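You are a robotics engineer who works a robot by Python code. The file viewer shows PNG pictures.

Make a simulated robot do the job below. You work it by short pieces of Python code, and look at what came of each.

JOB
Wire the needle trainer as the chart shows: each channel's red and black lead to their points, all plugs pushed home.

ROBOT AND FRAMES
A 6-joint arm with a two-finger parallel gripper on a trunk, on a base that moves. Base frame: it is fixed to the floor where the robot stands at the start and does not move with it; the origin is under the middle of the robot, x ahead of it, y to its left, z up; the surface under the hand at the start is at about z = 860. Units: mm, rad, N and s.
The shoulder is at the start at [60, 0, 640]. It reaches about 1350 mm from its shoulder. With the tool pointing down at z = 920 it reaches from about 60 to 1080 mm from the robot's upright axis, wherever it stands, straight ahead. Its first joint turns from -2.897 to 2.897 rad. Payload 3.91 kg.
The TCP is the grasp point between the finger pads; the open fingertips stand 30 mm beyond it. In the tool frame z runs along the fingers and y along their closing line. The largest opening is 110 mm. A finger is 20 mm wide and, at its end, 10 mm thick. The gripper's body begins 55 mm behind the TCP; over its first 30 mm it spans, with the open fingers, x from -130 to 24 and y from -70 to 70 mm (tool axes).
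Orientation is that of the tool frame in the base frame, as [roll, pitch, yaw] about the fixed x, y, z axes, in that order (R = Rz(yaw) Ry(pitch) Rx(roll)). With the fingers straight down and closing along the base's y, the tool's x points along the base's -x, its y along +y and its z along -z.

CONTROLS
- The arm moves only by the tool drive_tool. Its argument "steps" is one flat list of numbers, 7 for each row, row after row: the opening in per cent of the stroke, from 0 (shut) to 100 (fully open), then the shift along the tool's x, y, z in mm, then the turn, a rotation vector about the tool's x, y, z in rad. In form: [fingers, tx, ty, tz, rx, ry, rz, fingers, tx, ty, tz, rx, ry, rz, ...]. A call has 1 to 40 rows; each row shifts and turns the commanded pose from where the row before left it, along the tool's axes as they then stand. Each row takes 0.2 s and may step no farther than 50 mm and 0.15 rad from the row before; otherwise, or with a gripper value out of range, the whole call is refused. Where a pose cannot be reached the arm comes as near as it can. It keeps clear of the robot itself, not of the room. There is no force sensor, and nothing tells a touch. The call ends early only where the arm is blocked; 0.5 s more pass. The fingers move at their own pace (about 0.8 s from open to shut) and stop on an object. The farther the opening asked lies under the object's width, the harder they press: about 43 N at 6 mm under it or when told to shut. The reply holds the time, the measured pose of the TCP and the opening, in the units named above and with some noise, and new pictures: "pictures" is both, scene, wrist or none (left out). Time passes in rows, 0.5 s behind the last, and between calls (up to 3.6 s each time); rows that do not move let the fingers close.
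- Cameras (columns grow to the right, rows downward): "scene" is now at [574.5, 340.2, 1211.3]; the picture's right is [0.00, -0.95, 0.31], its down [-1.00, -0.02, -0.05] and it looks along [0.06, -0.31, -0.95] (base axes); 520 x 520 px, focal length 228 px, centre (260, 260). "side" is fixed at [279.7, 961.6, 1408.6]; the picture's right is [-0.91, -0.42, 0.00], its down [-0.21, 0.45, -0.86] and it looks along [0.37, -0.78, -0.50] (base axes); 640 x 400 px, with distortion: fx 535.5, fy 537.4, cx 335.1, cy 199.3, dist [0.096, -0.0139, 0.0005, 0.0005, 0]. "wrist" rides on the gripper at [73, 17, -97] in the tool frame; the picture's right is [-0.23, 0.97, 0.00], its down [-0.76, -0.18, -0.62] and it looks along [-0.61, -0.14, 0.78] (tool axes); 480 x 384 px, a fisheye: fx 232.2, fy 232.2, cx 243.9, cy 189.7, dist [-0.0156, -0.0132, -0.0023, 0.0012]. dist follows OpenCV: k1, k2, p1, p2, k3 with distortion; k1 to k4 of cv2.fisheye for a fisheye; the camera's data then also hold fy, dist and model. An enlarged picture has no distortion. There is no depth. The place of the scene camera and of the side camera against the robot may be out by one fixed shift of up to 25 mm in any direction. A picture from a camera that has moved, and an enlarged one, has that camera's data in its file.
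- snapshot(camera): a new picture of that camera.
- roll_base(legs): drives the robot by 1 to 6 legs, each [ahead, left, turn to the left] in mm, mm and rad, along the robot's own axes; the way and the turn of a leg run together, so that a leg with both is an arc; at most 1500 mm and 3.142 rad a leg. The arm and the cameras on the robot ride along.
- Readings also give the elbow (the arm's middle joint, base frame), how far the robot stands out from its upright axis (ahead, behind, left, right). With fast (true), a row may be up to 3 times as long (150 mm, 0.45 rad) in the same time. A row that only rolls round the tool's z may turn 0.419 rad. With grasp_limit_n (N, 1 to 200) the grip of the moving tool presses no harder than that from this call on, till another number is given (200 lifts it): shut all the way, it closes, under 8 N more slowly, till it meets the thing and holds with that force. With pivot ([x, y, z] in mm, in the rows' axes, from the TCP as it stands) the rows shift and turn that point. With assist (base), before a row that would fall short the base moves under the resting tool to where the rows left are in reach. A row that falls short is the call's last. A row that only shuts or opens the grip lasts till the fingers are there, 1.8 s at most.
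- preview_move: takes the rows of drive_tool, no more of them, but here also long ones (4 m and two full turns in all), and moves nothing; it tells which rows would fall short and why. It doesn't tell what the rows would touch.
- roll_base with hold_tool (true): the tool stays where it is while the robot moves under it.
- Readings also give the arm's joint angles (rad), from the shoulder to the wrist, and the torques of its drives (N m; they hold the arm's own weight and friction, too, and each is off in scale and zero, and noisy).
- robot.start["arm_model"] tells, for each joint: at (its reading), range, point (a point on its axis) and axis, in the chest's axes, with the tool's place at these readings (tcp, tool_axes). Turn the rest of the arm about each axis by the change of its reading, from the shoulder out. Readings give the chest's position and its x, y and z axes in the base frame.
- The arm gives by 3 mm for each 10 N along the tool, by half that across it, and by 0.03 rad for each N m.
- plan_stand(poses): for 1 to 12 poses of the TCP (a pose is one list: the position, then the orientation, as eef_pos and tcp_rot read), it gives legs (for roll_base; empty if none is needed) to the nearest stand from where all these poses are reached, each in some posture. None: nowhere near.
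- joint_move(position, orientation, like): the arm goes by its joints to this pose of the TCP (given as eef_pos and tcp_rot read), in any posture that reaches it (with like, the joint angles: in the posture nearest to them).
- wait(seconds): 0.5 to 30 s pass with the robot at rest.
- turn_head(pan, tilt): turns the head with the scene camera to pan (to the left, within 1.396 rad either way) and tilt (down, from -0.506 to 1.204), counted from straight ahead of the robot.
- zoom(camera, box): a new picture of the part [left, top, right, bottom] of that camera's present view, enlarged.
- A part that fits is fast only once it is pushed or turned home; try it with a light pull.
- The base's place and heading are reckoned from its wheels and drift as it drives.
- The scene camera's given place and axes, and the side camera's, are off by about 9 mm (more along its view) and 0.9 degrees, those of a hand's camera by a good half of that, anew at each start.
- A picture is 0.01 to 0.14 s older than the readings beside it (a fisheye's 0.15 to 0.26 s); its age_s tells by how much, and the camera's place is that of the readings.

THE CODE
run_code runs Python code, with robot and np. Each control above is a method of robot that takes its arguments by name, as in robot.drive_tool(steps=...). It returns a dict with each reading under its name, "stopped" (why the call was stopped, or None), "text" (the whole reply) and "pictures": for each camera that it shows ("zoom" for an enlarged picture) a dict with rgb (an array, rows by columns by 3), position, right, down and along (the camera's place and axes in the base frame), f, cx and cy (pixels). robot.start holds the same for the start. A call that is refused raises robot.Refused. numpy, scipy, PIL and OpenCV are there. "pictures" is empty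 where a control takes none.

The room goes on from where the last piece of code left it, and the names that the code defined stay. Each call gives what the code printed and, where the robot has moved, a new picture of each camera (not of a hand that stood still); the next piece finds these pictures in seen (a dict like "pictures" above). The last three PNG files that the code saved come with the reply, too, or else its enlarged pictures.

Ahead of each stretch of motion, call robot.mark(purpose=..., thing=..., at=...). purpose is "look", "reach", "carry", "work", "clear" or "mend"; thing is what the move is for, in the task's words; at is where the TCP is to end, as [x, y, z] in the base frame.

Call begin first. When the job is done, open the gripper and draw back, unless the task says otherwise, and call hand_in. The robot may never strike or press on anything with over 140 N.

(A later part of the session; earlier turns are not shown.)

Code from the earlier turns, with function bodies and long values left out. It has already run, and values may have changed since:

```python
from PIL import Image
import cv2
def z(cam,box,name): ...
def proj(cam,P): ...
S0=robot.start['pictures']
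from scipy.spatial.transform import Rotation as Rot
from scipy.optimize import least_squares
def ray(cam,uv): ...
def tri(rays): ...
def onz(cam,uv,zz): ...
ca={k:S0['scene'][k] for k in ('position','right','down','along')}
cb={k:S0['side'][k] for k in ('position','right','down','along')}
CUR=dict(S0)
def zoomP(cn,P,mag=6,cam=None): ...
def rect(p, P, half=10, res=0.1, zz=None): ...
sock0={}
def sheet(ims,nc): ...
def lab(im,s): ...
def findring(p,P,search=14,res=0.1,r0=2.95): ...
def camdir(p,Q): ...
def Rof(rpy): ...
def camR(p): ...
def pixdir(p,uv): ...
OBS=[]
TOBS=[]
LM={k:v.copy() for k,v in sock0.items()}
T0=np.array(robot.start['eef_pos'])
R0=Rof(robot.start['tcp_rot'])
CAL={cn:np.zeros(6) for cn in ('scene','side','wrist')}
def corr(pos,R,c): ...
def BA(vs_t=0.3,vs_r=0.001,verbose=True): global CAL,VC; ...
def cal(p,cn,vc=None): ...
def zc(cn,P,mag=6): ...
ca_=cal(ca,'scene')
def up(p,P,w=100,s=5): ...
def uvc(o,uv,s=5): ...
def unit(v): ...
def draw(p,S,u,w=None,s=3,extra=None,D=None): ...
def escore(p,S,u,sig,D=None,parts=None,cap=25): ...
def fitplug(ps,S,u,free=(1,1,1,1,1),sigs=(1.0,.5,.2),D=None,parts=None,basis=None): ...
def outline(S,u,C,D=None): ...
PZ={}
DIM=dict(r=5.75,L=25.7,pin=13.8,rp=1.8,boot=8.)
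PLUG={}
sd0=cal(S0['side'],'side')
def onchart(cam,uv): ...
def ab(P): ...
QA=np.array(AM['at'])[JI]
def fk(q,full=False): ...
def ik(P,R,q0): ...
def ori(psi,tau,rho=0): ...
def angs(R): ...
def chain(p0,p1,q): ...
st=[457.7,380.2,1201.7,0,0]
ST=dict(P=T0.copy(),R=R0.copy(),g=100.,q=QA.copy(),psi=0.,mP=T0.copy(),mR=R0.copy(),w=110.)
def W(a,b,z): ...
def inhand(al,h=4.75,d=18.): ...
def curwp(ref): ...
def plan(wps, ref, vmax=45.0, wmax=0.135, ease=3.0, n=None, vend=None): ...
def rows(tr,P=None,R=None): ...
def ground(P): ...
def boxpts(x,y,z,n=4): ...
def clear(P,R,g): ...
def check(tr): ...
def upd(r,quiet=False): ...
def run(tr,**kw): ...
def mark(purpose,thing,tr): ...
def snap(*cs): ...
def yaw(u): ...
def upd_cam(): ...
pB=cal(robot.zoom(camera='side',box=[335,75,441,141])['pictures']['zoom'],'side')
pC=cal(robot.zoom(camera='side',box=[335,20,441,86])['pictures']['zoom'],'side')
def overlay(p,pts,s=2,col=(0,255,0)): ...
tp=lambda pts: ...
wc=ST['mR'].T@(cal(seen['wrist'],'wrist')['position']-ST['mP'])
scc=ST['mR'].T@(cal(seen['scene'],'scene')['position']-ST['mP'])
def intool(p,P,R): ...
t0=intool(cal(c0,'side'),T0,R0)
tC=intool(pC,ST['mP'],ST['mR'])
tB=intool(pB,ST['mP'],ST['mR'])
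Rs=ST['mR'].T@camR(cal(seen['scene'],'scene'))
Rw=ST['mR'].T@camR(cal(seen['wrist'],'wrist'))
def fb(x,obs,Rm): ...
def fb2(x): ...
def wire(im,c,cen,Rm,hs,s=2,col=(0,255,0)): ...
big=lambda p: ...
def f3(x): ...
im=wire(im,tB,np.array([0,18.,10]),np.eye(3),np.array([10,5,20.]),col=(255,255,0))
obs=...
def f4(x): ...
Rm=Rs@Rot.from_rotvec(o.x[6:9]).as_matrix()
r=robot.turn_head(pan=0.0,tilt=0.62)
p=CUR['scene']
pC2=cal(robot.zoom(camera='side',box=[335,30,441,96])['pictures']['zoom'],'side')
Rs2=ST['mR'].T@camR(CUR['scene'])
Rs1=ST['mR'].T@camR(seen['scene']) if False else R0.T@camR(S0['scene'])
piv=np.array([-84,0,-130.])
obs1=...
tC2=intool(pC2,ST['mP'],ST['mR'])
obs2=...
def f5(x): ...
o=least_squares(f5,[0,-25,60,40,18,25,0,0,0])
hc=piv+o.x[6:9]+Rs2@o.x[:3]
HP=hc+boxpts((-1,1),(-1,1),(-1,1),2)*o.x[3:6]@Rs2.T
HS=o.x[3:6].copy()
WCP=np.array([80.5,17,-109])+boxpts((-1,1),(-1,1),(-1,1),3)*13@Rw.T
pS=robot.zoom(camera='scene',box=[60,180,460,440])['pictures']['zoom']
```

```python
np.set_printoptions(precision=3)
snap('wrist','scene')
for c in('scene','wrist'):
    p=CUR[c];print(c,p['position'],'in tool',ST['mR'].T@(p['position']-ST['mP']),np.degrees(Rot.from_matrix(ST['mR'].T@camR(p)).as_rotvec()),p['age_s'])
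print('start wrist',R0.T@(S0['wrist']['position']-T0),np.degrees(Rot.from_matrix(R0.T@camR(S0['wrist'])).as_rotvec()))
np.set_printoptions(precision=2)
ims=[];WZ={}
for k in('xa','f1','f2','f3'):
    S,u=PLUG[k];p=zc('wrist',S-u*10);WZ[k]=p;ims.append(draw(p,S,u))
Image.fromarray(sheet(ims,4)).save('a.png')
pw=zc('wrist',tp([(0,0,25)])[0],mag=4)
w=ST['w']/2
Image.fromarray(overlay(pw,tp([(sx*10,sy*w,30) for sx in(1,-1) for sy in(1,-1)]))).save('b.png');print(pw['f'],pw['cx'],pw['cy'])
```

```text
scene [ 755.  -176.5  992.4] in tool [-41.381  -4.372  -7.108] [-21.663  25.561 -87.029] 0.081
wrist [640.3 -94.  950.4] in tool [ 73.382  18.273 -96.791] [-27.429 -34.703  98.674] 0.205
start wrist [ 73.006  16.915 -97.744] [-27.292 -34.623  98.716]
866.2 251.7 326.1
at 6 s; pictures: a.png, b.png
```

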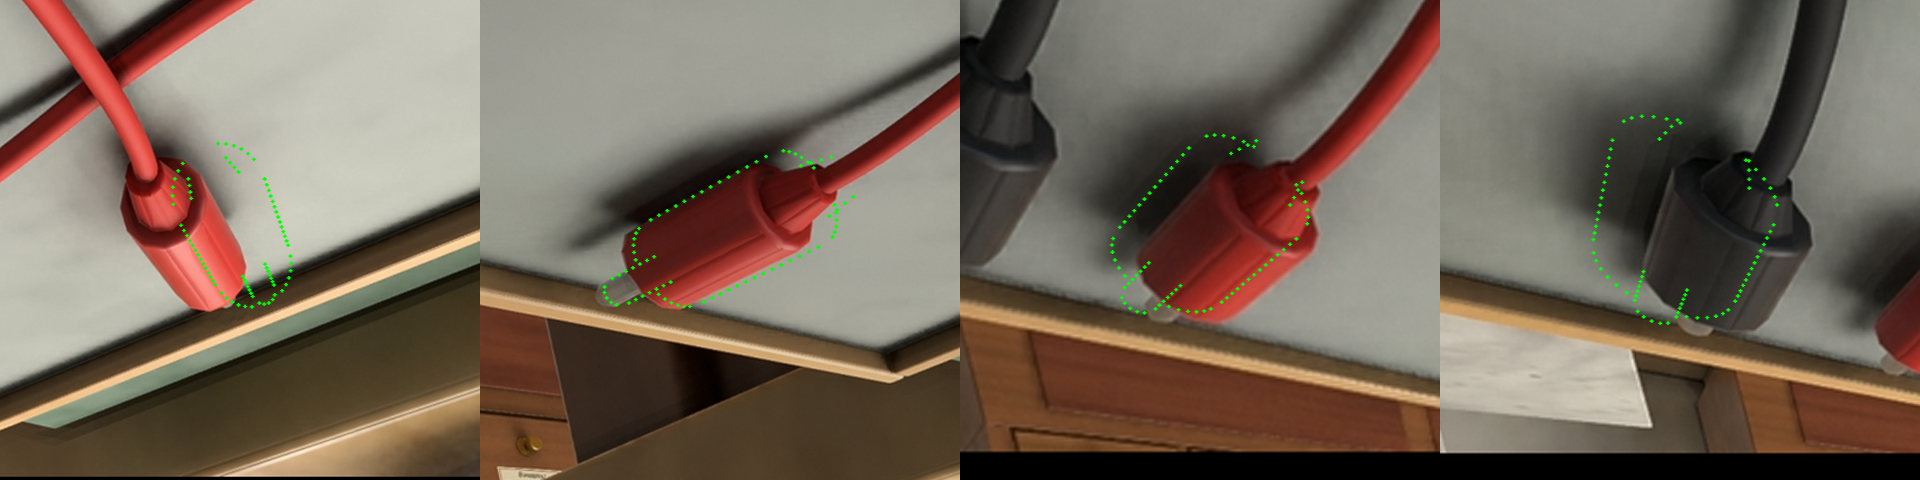

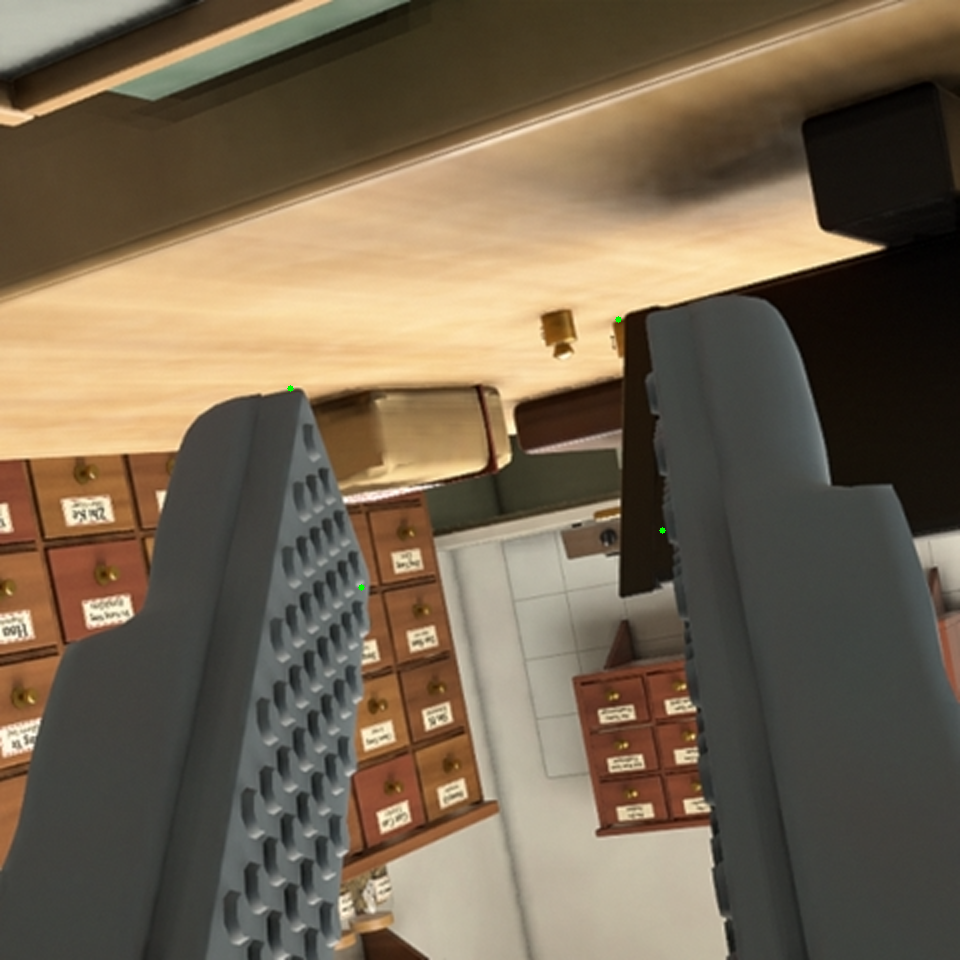

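```python
# rig model: every hand view = measured tool pose (+ small correction) * camera-in-tool
POSES={0:(T0,R0),1:(ST['mP'].copy(),ST['mR'].copy())}
def rel(p,P,R): return R.T@(p['position']-P),R.T@camR(p)
RIG0={'wrist':rel(cal(S0['wrist'],'wrist'),T0,R0),'old':rel(cal(S0['scene'],'scene'),T0,R0),'side':(sd0['position'],camR(sd0))}
pp,RR=rel(CUR['scene'],ST['mP'],ST['mR']);RIG0['scene']=(pp+[5.2,3.,21.6],RR@Rot.from_rotvec(CAL['scene'][3:]).as_matrix())
RIG=dict(RIG0);PC={}
def campose(cn,P=None,R=None):
    t,Rc=RIG[cn]
    if cn=='side': return t,Rc
    if P is None: P,R=ST['mP'],ST['mR']
    return P+R@t,R@Rc
def setpose(p,pos,R):
    q={k:v for k,v in p.items() if not isinstance(k,tuple)};q.update(position=pos,right=R[:,0],down=R[:,1],along=R[:,2]);return q
def cal(p,cn,P=None,R=None): return setpose(p,*campose(cn,P,R))
OB=[] # (pose id, cam, landmark, dir, sigma)
for v,k,d,s in OBS: OB.append((0,{'scene0':'old','side0':'side','wrist0':'wrist'}[v],k,d,s))
TB=[] # (pose id, cam, tool point, dir, sigma)
for v,pt,_,_,d,s in TOBS: TB.append((0,v[:-1],pt+[0,np.sign(pt[1])*.75,0],d,s))
w=ST['w']/2+.75
for p,cn,uv,pt,s in[(pw,'wrist',(303/2,388/2),(10,-w,30),2e-3),(pw,'wrist',(370/2,586/2),(-10,-w,30),2.5e-3),(pw,'wrist',(646/2,311/2),(10,w,30),2e-3),
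    (pS,'scene',(176/2,311/2),(-10,w,30),8e-3),(pS,'scene',(262/2,590/2),(10,w,30),6e-3),(pS,'scene',(745/2,302/2),(-10,-w,30),8e-3),(pS,'scene',(689/2,574/2),(10,-w,30),6e-3)]:
    TB.append((1,cn,np.array(pt,float),pixdir(p,uv),s))
def viewfit(p,S,u,search=0,rot=True):
    # single view: slide the outline across the picture, then refine
    v=unit(S-u*10-p['position']);e1=unit(np.cross(v,u));e3=np.cross(e1,v);e2=np.cross(u,e1)
    if search:
        g=np.arange(-search,search+.1,.8);c=[(escore(p,S+e1*a+e3*b,u,.6),a,b) for a in g for b in g];_,a,b=max(c);S=S+e1*a+e3*b
    return fitplug([p],S,u,sigs=(.5,.2),basis=(e1,e2),free=(1,1,1,1,1 if rot else 0))
def addplug(i,cn,k,p,S,u,s):
    for nm,Q in(('S',S),('E',S-u*DIM['L'])):
        OB.append((i,cn,k+nm,camdir(p,Q),s/np.linalg.norm(Q-p['position'])));LM.setdefault(k+nm,Q.copy())
ims=[]
for k in PLUG:
    for p,cn in zip(PZ[k],('old','side')):
        if (k,cn)==('n1','side') or k=='n1': continue
        addplug(0,cn,k,p,*PLUG[k],.3)
S,u=PLUG['f4'];WZ['f4']=zc('wrist',S-u*10)
for k,p in WZ.items():
    S,u,s=viewfit(p,*PLUG[k],search=7);addplug(1,'wrist',k,p,S,u,.25);ims.append(draw(p,S,u));print(k,S-PLUG[k][0],s)
p=cal(robot.zoom(camera='scene',box=[190,200,330,340])['pictures']['zoom'],'scene');pxa=p
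S,u,s=viewfit(p,*PLUG['xa'],search=8);addplug(1,'scene','xa',p,S,u,.2);ims.append(draw(p,S,u));print(S-PLUG['xa'][0],s)
Image.fromarray(sheet(ims,3)).save('a.png')
```

```text
xa [  6.15 -11.6   -4.9 ] 0.7778787612915039
f1 [  4.87 -10.4   -3.95] 0.73695307970047
f2 [ 3.77 -7.26 -2.41] 0.6500682830810547
f3 [ 2.26 -1.07  2.5 ] 0.4648650884628296
f4 [ 3.18 -2.02  2.42] 0.25471237301826477
[ 1.15 -6.99  1.2 ] 0.3491215705871582
at 6 s; pictures: a.png
```

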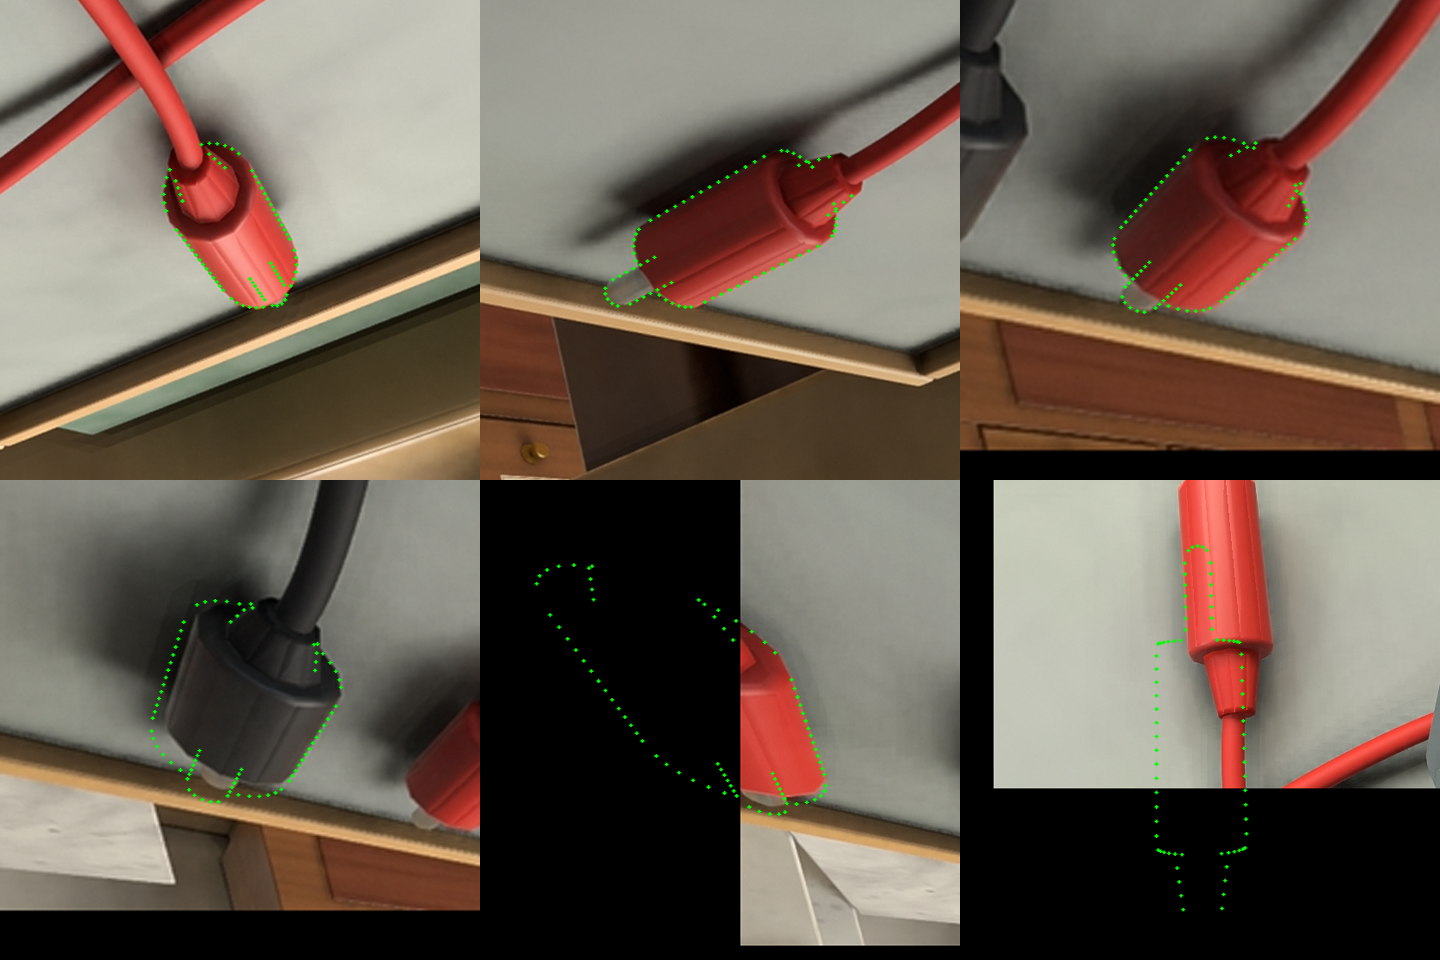

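```python
OB=[o for o in OB if not(o[0]==1 and (o[1]=='scene' or o[2][:2] in('f3','f4')))]
OB.append((1,'scene','xaS',pixdir(pS,(520/2,349/2)),8e-3));OB.append((1,'scene','xaE',pixdir(pS,(530/2,487/2)),8e-3))
LM['corner']=onz(ca_,(441,130),874)
OB.append((1,'scene','corner',pixdir(pS,(786/2,135/2)),6e-3));OB.append((0,'old','corner',pixdir(ca,(441,130)),3e-3));OB.append((0,'side','corner',pixdir(cb,(207,44)),1.5e-3));OB.append((1,'wrist','corner',pixdir(pw,(18/2,124/2)),4e-3))
# finger seen by the side camera in pose 1: outer tip corners
TB.append((1,'side',np.array([-10,w+9.,29.5]),pixdir(pB,(113/2,350/2)),8e-4));TB.append((1,'side',np.array([10,w+9.,29.5]),pixdir(pB,(150/2,447/2)),8e-4))
CAMS=['wrist','old','scene','side'];RC={c:np.zeros(6) for c in CAMS}
PRI=dict(wrist=(3,.005),old=(12,.012),scene=(25,.03),side=(12,.012))
def BA(st=.6,sr=.0015,verbose=True,show=None):
    global RC,PC,RIG
    used=sorted({o[2] for o in OB});li={k:i for i,k in enumerate(used)};pl=sorted(POSES);pi={k:i for i,k in enumerate(pl)}
    x0=np.r_[np.concatenate([RC[c] for c in CAMS]),np.concatenate([PC.get(v,np.zeros(6)) for v in pl]),np.concatenate([LM[k] for k in used])];n0=24+6*len(pl)
    op=np.array([pi[o[0]] for o in OB]);oc=np.array([CAMS.index(o[1]) for o in OB]);ol=np.array([li[o[2]] for o in OB]);od=np.array([o[3] for o in OB]);os_=np.array([o[4] for o in OB])
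    tp_=np.array([pi[o[0]] for o in TB]);tc=np.array([CAMS.index(o[1]) for o in TB]);tq=np.array([o[2] for o in TB]);td=np.array([o[3] for o in TB]);ts=np.array([o[4] for o in TB])
    P0=np.array([POSES[k][0] for k in pl]);Q0=np.array([POSES[k][1] for k in pl]);C0=np.array([RIG0[c][0] for c in CAMS]);D0=np.array([RIG0[c][1] for c in CAMS])
    prs=np.array([np.r_[[PRI[c][0]]*3,[PRI[c][1]]*3] for c in CAMS])
    grps=[[li[k] for k in used if k in sock0 and k[0] in 'RB'],[li[k] for k in used if k in sock0 and k[0] not in 'RB']]
    flat=[li[k] for k in used if k[0] in 'nf' and k[-1] in 'SE'];pr=np.array([(li[k],li[k[:-1]+'E']) for k in used if k[-1]=='S'])
    def res(x,split=False):
        rc=x[:24].reshape(4,6);pc=x[24:n0].reshape(-1,6);L=x[n0:].reshape(-1,3)
        C=C0+rc[:,:3];D=D0@Rot.from_rotvec(rc[:,3:]).as_matrix();P=P0+pc[:,:3];Q=Rot.from_rotvec(pc[:,3:]).as_matrix()@Q0
        def see(X,ip,ic):
            Xt=np.where((ic==3)[:,None],X,np.einsum('ni,nij->nj',X-P[ip],Q[ip]));d=np.einsum('ni,nij->nj',Xt-C[ic],D[ic]);n=np.linalg.norm(d,axis=1);return d/n[:,None],n
        d,n=see(L[ol],op,oc);d2,n2=see(P[tp_]+np.einsum('nij,nj->ni',Q[tp_],tq),tp_,tc)
        if split: return rc,pc,L,C,D,np.linalg.norm(d-od,axis=1)*n,np.linalg.norm(d2-td,axis=1)*n2
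        return np.concatenate([((d-od)/os_[:,None]).ravel(),((d2-td)/ts[:,None]).ravel(),(rc/prs).ravel(),(pc/np.r_[[st]*3,[sr]*3]).ravel()]+[(L[g,2]-L[g,2].mean())/.1 for g in grps]+[(L[flat,2]-L[flat,2].mean())/.5,(np.linalg.norm(L[pr[:,0]]-L[pr[:,1]],axis=1)-DIM['L'])/.7])
    o=least_squares(res,x0,loss='soft_l1',f_scale=2,x_scale='jac')
    rc,pc,L,C,D,e,e2=res(o.x,True)
    RC={c:rc[i] for i,c in enumerate(CAMS)};PC={k:pc[i] for i,k in enumerate(pl)};RIG={c:(C[i],D[i]) for i,c in enumerate(CAMS)}
    for k in used: LM[k]=L[li[k]].copy()
    sg=np.sqrt(np.diag(np.linalg.pinv(o.jac.T@o.jac)))
    if verbose:
        print('cost %.1f n %d'%(o.cost,len(o.fun)))
        for i,c in enumerate(CAMS): print(c,C[i],np.degrees(rc[i,3:]),'+-',sg[6*i:6*i+3],np.degrees(sg[6*i+3:6*i+6]))
        for k in (show or pl):
            print('pose',k,PC[k][:3],np.degrees(PC[k][3:]),{c:(int(m.sum()),round(float(e[m].max()),2)) for i,c in enumerate(CAMS) for m in[(op==pi[k])&(oc==i)] if m.any()})
        print('tool res mm',e2)
        print('R1',LM['R1'],sg[n0+3*li['R1']:n0+3*li['R1']+3],'PC8',LM['PC8'],'tray plug z %.2f'%L[flat,2].mean())
BA()
def showfit(ps,S,u,nm='a.png'): Image.fromarray(np.hstack([draw(p,S,u) for p in ps])).save(nm)
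pxa=cal(robot.zoom(camera='scene',box=[200,210,320,330])['pictures']['zoom'],'scene')
S,u=LM['xaS'],unit(LM['xaS']-LM['xaE']);print(S,u,yaw(u))
showfit([pxa,cal(WZ['xa'],'wrist'),cal(PZ['xa'][1],'side')],S,u)
```

```text
cost 14.4 n 629
wrist [ 74.22  17.44 -91.17] [-0.02 -0.07  0.11] +- [0.32 0.31 0.41] [0.11 0.11 0.09]
old [-112.71  -36.33   11.53] [-0.01  0.03  0.13] +- [0.59 0.52 0.44] [0.11 0.09 0.09]
scene [-21.12  -1.03   2.81] [-0.74  0.1  -0.08] +- [0.36 0.36 0.35] [0.53 0.43 0.45]
side [ 280.84  969.56 1395.45] [-0.    0.15  0.04] +- [1.34 1.69 1.04] [0.04 0.07 0.06]
pose 0 [ 0.04 -0.23  0.18] [-0.  0. -0.] {'wrist': (24, 0.13), 'old': (57, 1.76), 'side': (65, 2.15)}
pose 1 [-0.04  0.21 -0.19] [ 0.   -0.01 -0.01] {'wrist': (7, 0.38), 'scene': (3, 0.54)}
tool res mm [0.36 0.97 0.05 0.28 0.08 0.24 0.23 0.4  0.22 0.22 0.36 0.21 0.34 0.23 0.78]
R1 [694.52 601.3  910.47] [1.09 0.96 0.79] PC8 [506.9  297.55 896.5 ] tray plug z 872.08
[ 797.04 -199.5   872.1 ] [ 0.91 -0.42 -0.02] -25.04073466729169
at 6 s; pictures: a.png
```

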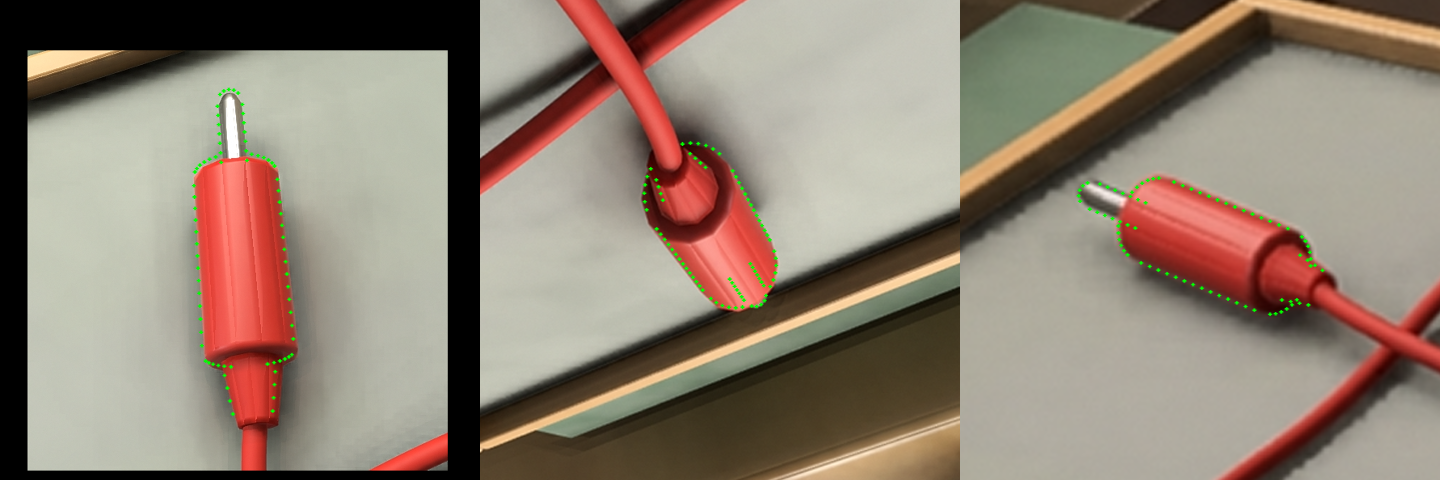

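```python
DIM=dict(r=5.85,L=26.,pin=14.,rp=1.8,boot=8.)
ca_=cal(ca,'old',T0,R0);sc0=cal(S0['scene'],'old',T0,R0);sd0=cal(S0['side'],'side');wr0=cal(S0['wrist'],'wrist',T0,R0)
Q=np.array([tri([ray(sc0,a),ray(sd0,b)])[0] for a,b in [((223,104),(247,193)),((79,55),(190,230)),((232,37),(230,161)),((227,73),(238,177)),((68,19),(180,212))]])
yawB=np.arctan2(*(LM['R1']-LM['R6'])[:2]);EX=np.array([np.cos(yawB),-np.sin(yawB),0]);EY=np.array([np.sin(yawB),np.cos(yawB),0]);print(np.degrees(yawB),np.polyfit(Q[:,2],Q@EX,1))
for nm,cam,uv,zz in[('unit',sd0,(125,347),910.5),('unit',sd0,(352,217),910.5),('trainer',sc0,(244,384),896.5),('trainer',wr0,(389,62),896.5),('tray',ca_,(127,7),871),('tray',ca_,(83,483),871),('tray',ca_,(438,482),871)]: print(nm,ab(onz(cam,uv,zz)))
print('corner',ab(LM['corner']),{k:ab(LM[k]) for k in('R1','B1','LU5','PC3','HT3','HT8')})
def ground(P):
    a=P@EX;b=P@EY;z=np.full(len(P),0.)
    for a0,a1,b0,b1,zz in[(383,890,-218,748,860),(410,850,-210,254,872),(418,842,-202,246,866.1),(398,556,303,703,896.5),(556,661,303,703,910.5),(890,2000,-1500,400,900)]:
        z[(a>a0)&(a<a1)&(b>b0)&(b<b1)]=zz
    return z
HAND=dict(body=boxpts((-24,24),(-60,60),(-150,-55)),head=hc+boxpts((-1,1),(-1,1),(-1,1),5)*HS@Rs2.T,cam=WCP,wrist=boxpts((-48,48),(-55,55),(-255,-150)))
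AL=51.;Sg,ug=inhand(AL,h=4.9,d=18.5)
def dev(): return ST['mP']-ST['P'],ST['mR']@ST['R'].T
def aim(Pref,R,ref,g,psi=None):
    # waypoint that puts tool point ref at Pref with orientation R, allowing for the measured deviation
    dP,dR=dev();Rc=dR.T@R;Pc=Pref-R@ref-dP;an=angs(Rc);ps=ST['psi'] if psi is None else psi;an[0]+=360*round((ps-an[0])/360)
    return np.r_[Pc+Rc@ref,an,g]
S,u,s=fitplug([pxa,cal(WZ['xa'],'wrist')],S,u,sigs=(.4,.2));print(S,u,yaw(u),s)
Sx=np.r_[S[:2],872.2];wp=aim(Sx,ori(yaw(u),-AL),Sg,22)
tr=plan([wp+[0,0,14,0,0,0,0],wp],Sg,vmax=14);check(tr)
mark('reach','plug of the top red lead',tr);r=run(tr,pictures='both')
```

```text
5.428065199776361 [  0.44 311.85]
unit [653.08 702.73 910.5 ]
unit [555.28 306.66 910.5 ]
trainer [401.48 305.46 896.5 ]
trainer [393.21 699.73 896.5 ]
tray [847.28 243.87 871.  ]
tray [422.   251.25 871.  ]
tray [ 411.19 -200.53  871.  ]
corner [ 840.35 -202.16  872.12] {'R1': array([634.52, 664.3 , 910.47]), 'B1': array([584.55, 664.29, 910.46]), 'LU5': array([526.52, 654.3 , 896.47]), 'PC3': array([476.52, 654.32, 896.49]), 'HT3': array([426.54, 654.34, 896.48]), 'HT8': array([426.42, 344.14, 896.5 ])}
[ 796.26 -199.18  872.58] [ 0.91 -0.42 -0.03] -24.9968179131881 0.6869289875030518
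9 rows; max step 11.8 mm 0.018 rad; joint margin 0.55 at (8, 2); max dq 0.05 {'body': (41.4, 8), 'head': (92.7, 8), 'cam': (15.9, 8), 'wrist': (82.2, 8), 'fing': (-0.9, 8)}
t 8.7 tcp [ 763.7 -183.2  893.1] meas-cmd [-1.32 -1.62  1.28] rot [ 0.19  0.04 -0.1 ] w 24.1 stopped None
at 9 s; pictures: scene, wrist, side
```

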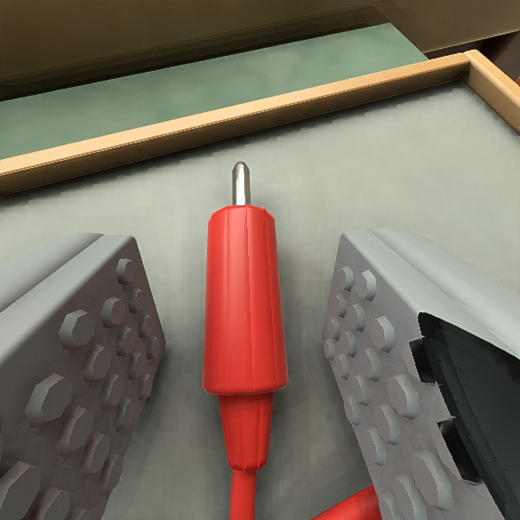

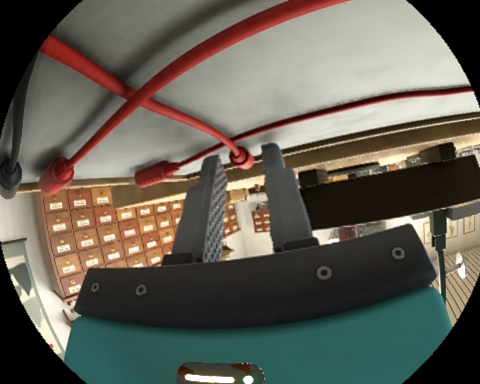

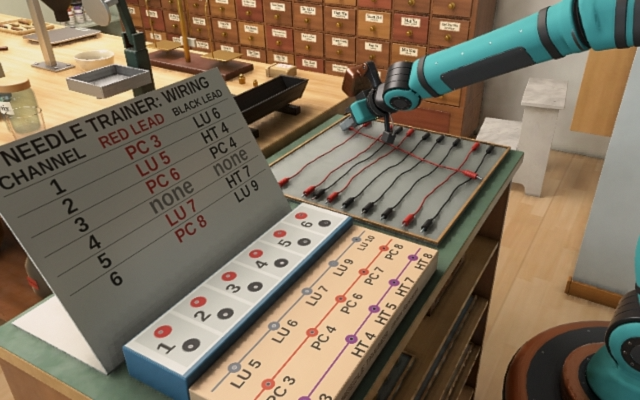

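```python
I3=np.eye(3);Z3=np.zeros(3)
def zoomat(cn,P,mag,tool=False):
    cam=cal(CUR[cn],cn,Z3,I3) if tool else cal(CUR[cn],cn)
    p=zoomP(cn,P,mag,cam=cam);return cal(p,cn,Z3,I3) if tool else cal(p,cn)
def zc(cn,P,mag=6): return zoomat(cn,P,mag)
def totool(S,u): return ST['mR'].T@(S-ST['mP']),ST['mR'].T@u
def toworld(S,u): return ST['mP']+ST['mR']@S,ST['mR']@u
def hd(S,u,al=None):
    a=np.radians(al or AL);uu=np.array([-np.cos(a),0,np.sin(a)]);v=np.array([np.sin(a),0,np.cos(a)]);A=np.array([10,0,30.])
    C=S-u*15
    return 'h %.2f d %.2f y %.2f pitch %.1f yaw %.1f'%((A-C)@v,(S-A)@uu,C[1],np.degrees(np.arcsin(-u@v)),np.degrees(np.arcsin(u[1])))
St,ut=totool(S,u);print(hd(St,ut))
p1=zoomat('scene',St-ut*13,1.5,True);p2=zoomat('wrist',St-ut*20,6,True)
a1=viewfit(p1,St,ut,search=2);a2=viewfit(p2,St,ut,search=2,rot=False);a3=fitplug([p1,p2],St,ut,sigs=(.6,.3,.15))
for a in(a1,a2,a3):print(hd(*a[:2]),a[2])
Image.fromarray(sheet([draw(p1,*a1[:2]),draw(p2,*a2[:2],w=200),draw(p1,*a3[:2]),draw(p2,*a3[:2],w=200)],4)).save('a.png')
Image.fromarray(big(zc('side',S-u*40))).save('b.png')
```

```text
h 6.54 d 19.21 y -0.67 pitch -1.8 yaw 0.2
h 5.04 d 19.11 y -0.05 pitch -1.2 yaw 0.3 0.7235215306282043
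h 5.18 d 18.79 y 0.15 pitch -2.2 yaw 0.5 0.8242647051811218
h 4.89 d 19.09 y 0.02 pitch -0.9 yaw 0.3 0.7020367383956909
at 9 s; pictures: a.png, b.png
```

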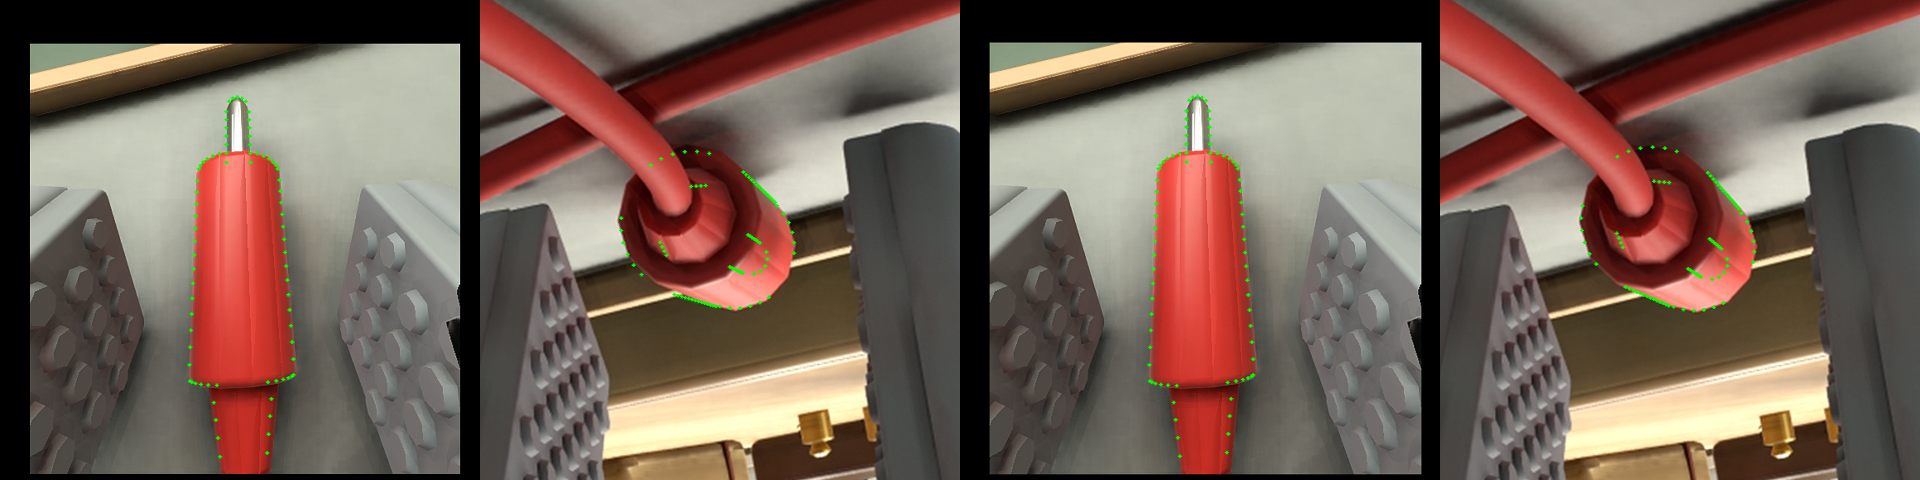

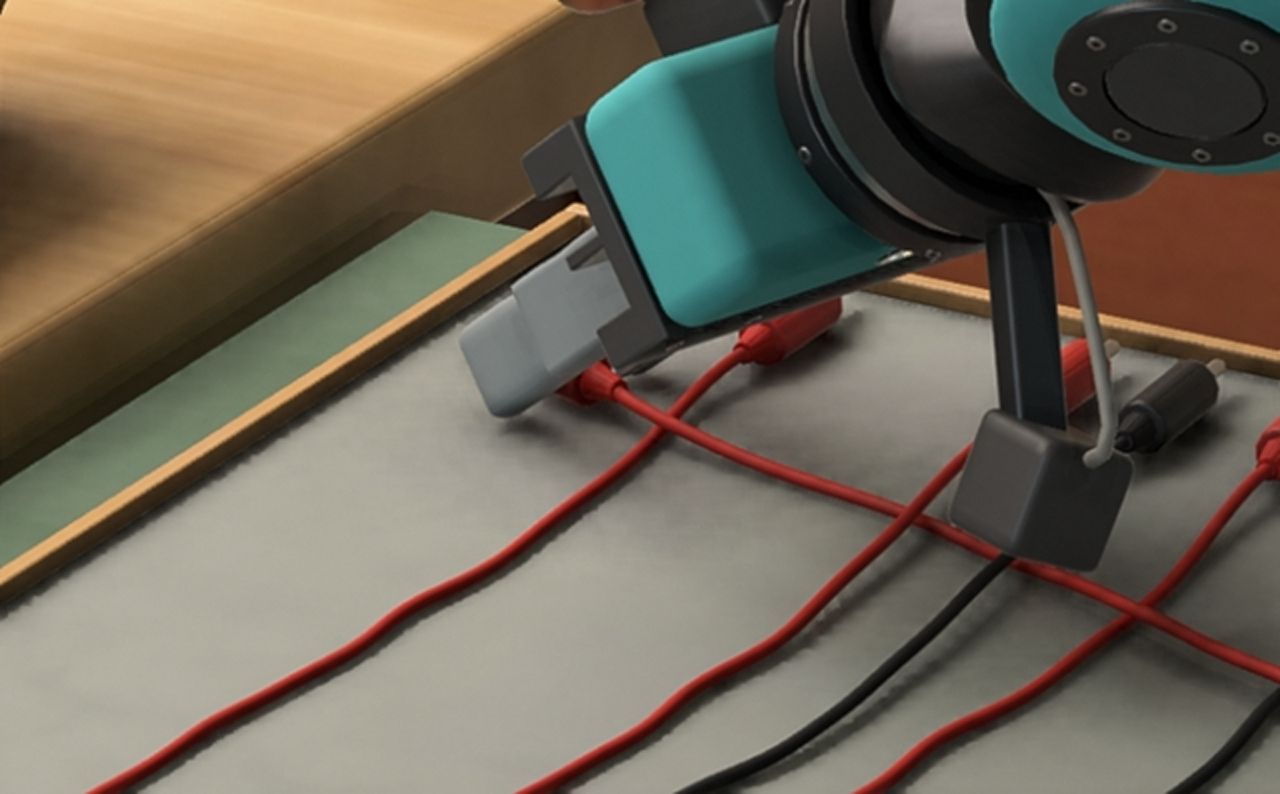

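```python
cr=[(381,173),(373,225),(368,247),(362,270),(351,306),(341,339),(332,374),(329,415)]
CRS=[onz(ca_,c,869) for c in cr];print(np.array(CRS))
ims=[]
for i,P in enumerate(CRS):
    p=zc('side',P);u0,v0=proj(p,P)[0];s=3.5;w=57
    M=np.array([[s,0,-(u0-w)*s],[0,s,-(v0-w)*s]]);ims.append(lab(cv2.warpAffine(p['rgb'],M,(400,400),flags=cv2.INTER_CUBIC),'lead %d'%(i+1)))
Image.fromarray(sheet(ims,4)).save('a.png')
p=robot.zoom(camera='wrist',box=[10,0,250,200])['pictures']['zoom'];Image.fromarray(big(p)).save('b.png')
Image.fromarray(cv2.resize(S0['scene']['rgb'][150:370,390:480],None,fx=5,fy=5,interpolation=cv2.INTER_CUBIC)).save('c.png')
```

```text
[[ 751.79 -171.84  869.  ]
 [ 688.52 -153.79  869.  ]
 [ 662.35 -143.72  869.  ]
 [ 635.49 -132.17  869.  ]
 [ 594.63 -112.11  869.  ]
 [ 558.54  -94.52  869.  ]
 [ 521.51  -78.86  869.  ]
 [ 478.88  -71.92  869.  ]]
at 9 s; pictures: a.png, b.png, c.png
```

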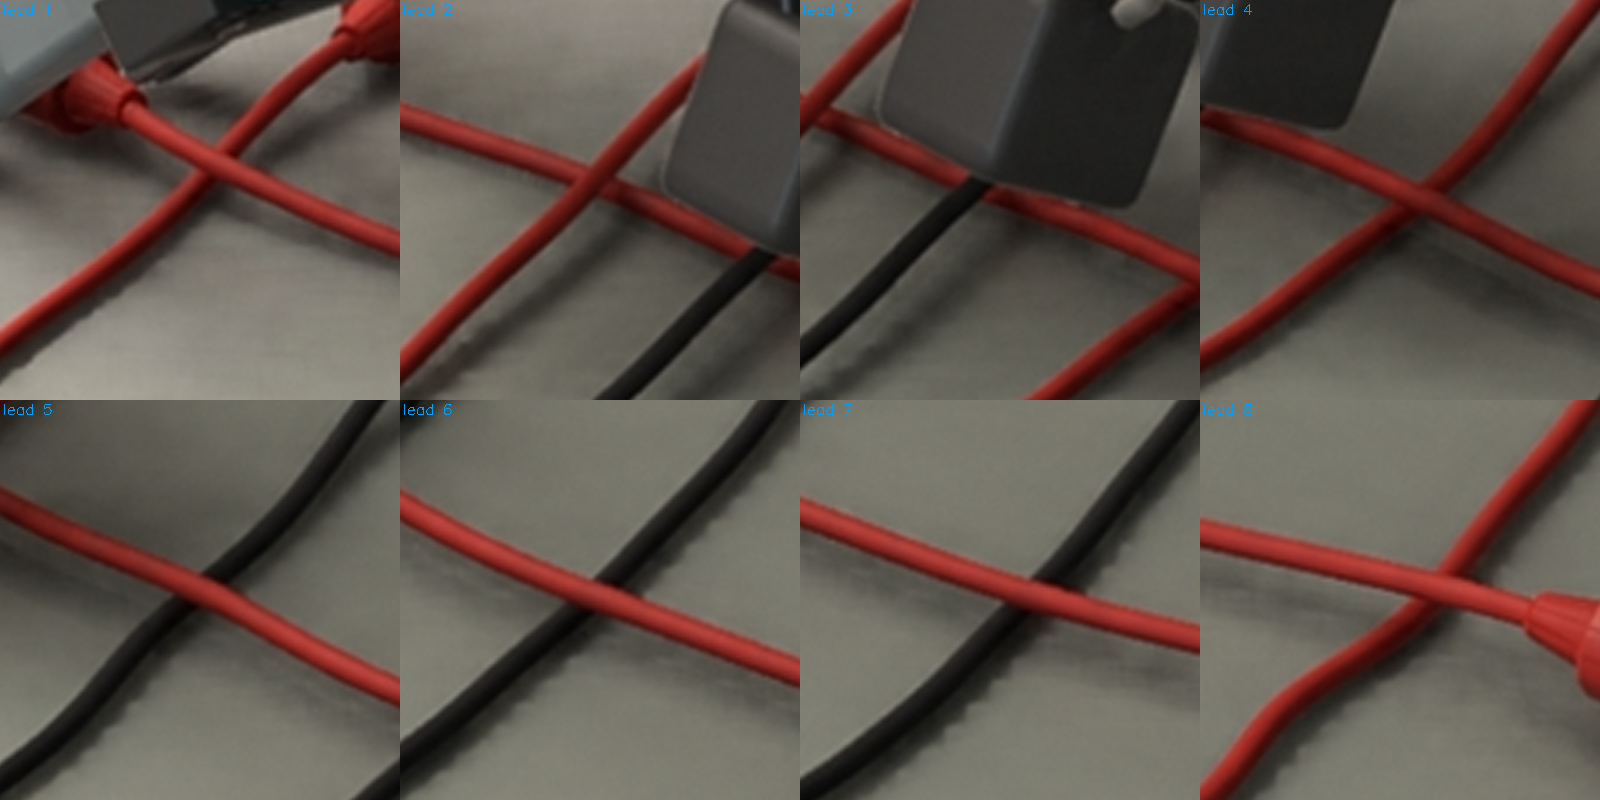

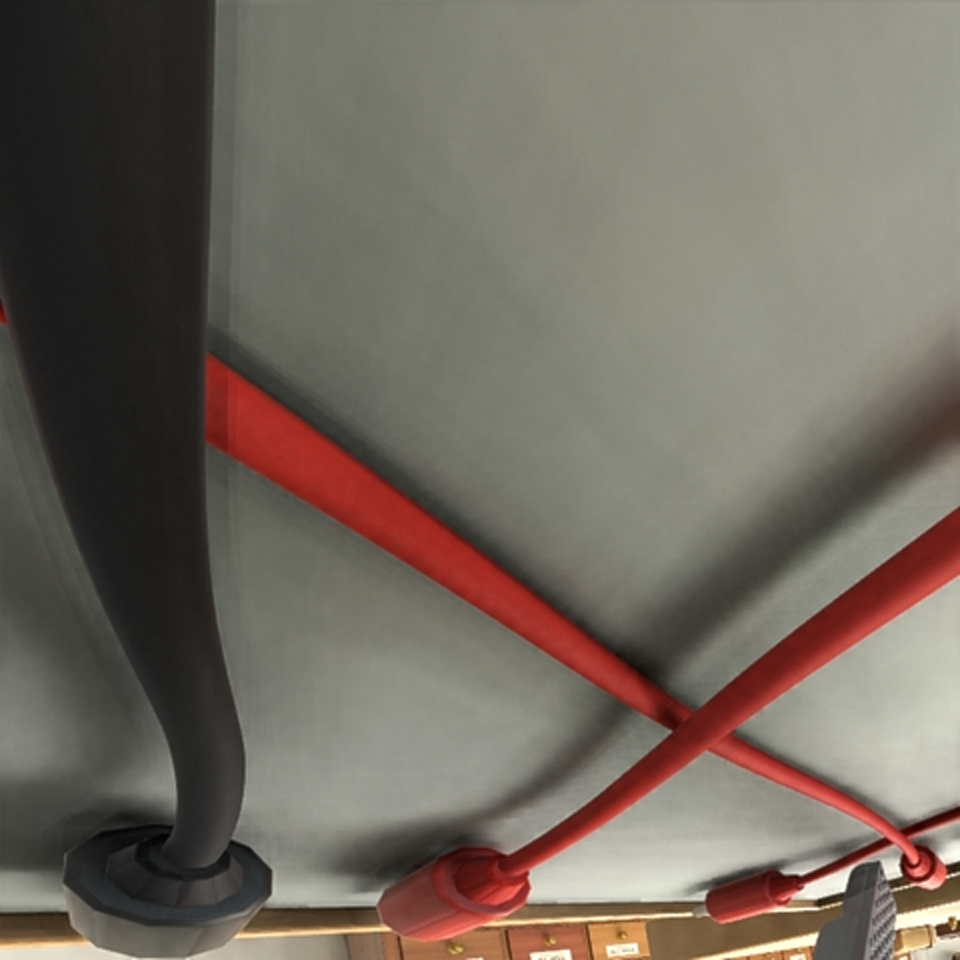

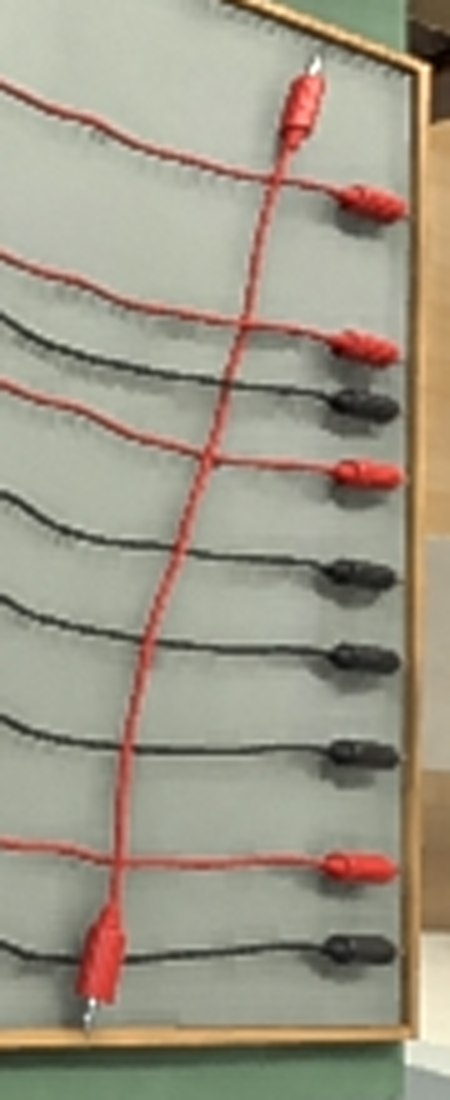

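```python
def newpose():
    i=max(POSES)
    if not(np.allclose(POSES[i][0],ST['mP']) and np.allclose(POSES[i][1],ST['mR'])): i+=1;POSES[i]=(ST['mP'].copy(),ST['mR'].copy())
    return i
def addplug_t(i,cn,k,p,S,u,s):
    for nm,Q in(('S',S),('E',S-u*DIM['L'])):
        OB.append((i,cn,k+nm,camdir(p,Q),s/np.linalg.norm(Q-p['position'])));LM.setdefault(k+nm,POSES[i][0]+POSES[i][1]@Q)
i=newpose();addplug_t(i,'scene','xa',p1,*a1[:2],.12);addplug_t(i,'wrist','xa',p2,*a2[:2],.15)
OB=[o for o in OB if not(o[0]==1 and o[1]=='scene' and o[2][:2]=='xa')]
P1,R1_=POSES[1];p=cal(pxa,'scene',P1,R1_);a=viewfit(p,S,u,search=2);addplug(1,'scene','xa',p,*a[:2],.15)
BA()
def plug(k): return LM[k+'S'].copy(),unit(LM[k+'S']-LM[k+'E'])
S,u=plug('f2');print(S,u,yaw(u),plug('f3'))
ZT=872.0
cw=curwp(Sg);u=unit(np.r_[u[:2],0])
tr=plan([cw+[-4,2,32,0,0,0,0],np.r_[(cw[:2]+S[:2])/2,ZT+52,-60,-AL,0,18],aim(np.r_[S[:2],ZT+24],ori(yaw(u),-AL),Sg,14.5)],Sg,vmax=30);check(tr)
mark('mend','plug of the uppermost red lead',tr);r=run(tr,pictures='both')
for y in(330,380,430):
    print(y,[(ps,chain(st,(500,y+35,920,ps,-AL),QA)[0][4:].round(2).tolist()) for ps in(-60,-80,-95,-110,-125)])
```

```text
cost 17.8 n 647
wrist [ 74.16  17.39 -91.34] [ 0.03 -0.08  0.11] +- [0.32 0.29 0.4 ] [0.1  0.1  0.09]
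old [-112.77  -36.4    11.59] [-0.05  0.03  0.13] +- [0.56 0.51 0.42] [0.11 0.09 0.09]
scene [-20.86  -0.98   2.78] [-0.36  0.09  0.03] +- [0.27 0.21 0.29] [0.33 0.21 0.36]
side [ 280.65  969.9  1395.56] [-0.02  0.15  0.02] +- [1.31 1.61 1.03] [0.04 0.06 0.06]
pose 0 [-0.06 -0.1   0.01] [0.   0.   0.01] {'wrist': (24, 0.12), 'old': (57, 1.23), 'side': (65, 2.32)}
pose 1 [-0.19  0.57 -0.5 ] [ 0.02 -0.   -0.01] {'wrist': (7, 0.41), 'scene': (3, 0.25)}
pose 2 [ 0.26 -0.47  0.48] [-0.01 -0.01 -0.01] {'wrist': (2, 0.13), 'scene': (2, 0.05)}
tool res mm [0.44 0.94 0.07 0.24 0.16 0.15 0.28 0.47 0.17 0.25 0.45 0.28 0.32 0.23 0.81]
R1 [694.34 601.55 910.08] [1.06 0.91 0.7 ] PC8 [506.63 297.65 896.17] tray plug z 871.69
[ 681.88 -239.14  871.48] [-0.11 -0.99 -0.02] -96.5244062988241 (array([ 657.49, -237.25,  871.65]), array([-0.1 , -1.  , -0.01]))
14 rows; max step 21.3 mm 0.127 rad; joint margin 0.55 at (0, 2); max dq 0.24 {'body': (46.1, 0), 'head': (97.3, 0), 'cam': (20.6, 0), 'wrist': (86.9, 0), 'fing': (3.8, 0)}
t 12.0 tcp [ 686.7 -204.1  917.8] meas-cmd [-0.53 -1.87  1.33] rot [ 0.09  0.11 -0.05] w 16.3 stopped None
330 [(-60, [1.61, 2.15]), (-80, [1.81, 2.35]), (-95, [1.93, 2.52]), (-110, [2.02, 2.71]), (-125, [2.08, 2.92])]
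380 [(-60, [1.65, 2.17]), (-80, [1.85, 2.38]), (-95, [1.97, 2.55]), (-110, [2.06, 2.75]), (-125, [2.11, 2.96])]
430 [(-60, [1.69, 2.18]), (-80, [1.89, 2.39]), (-95, [2.01, 2.57]), (-110, [2.09, 2.78]), (-125, [2.14, 3.01])]
at 12 s; pictures: scene, wrist, side
```

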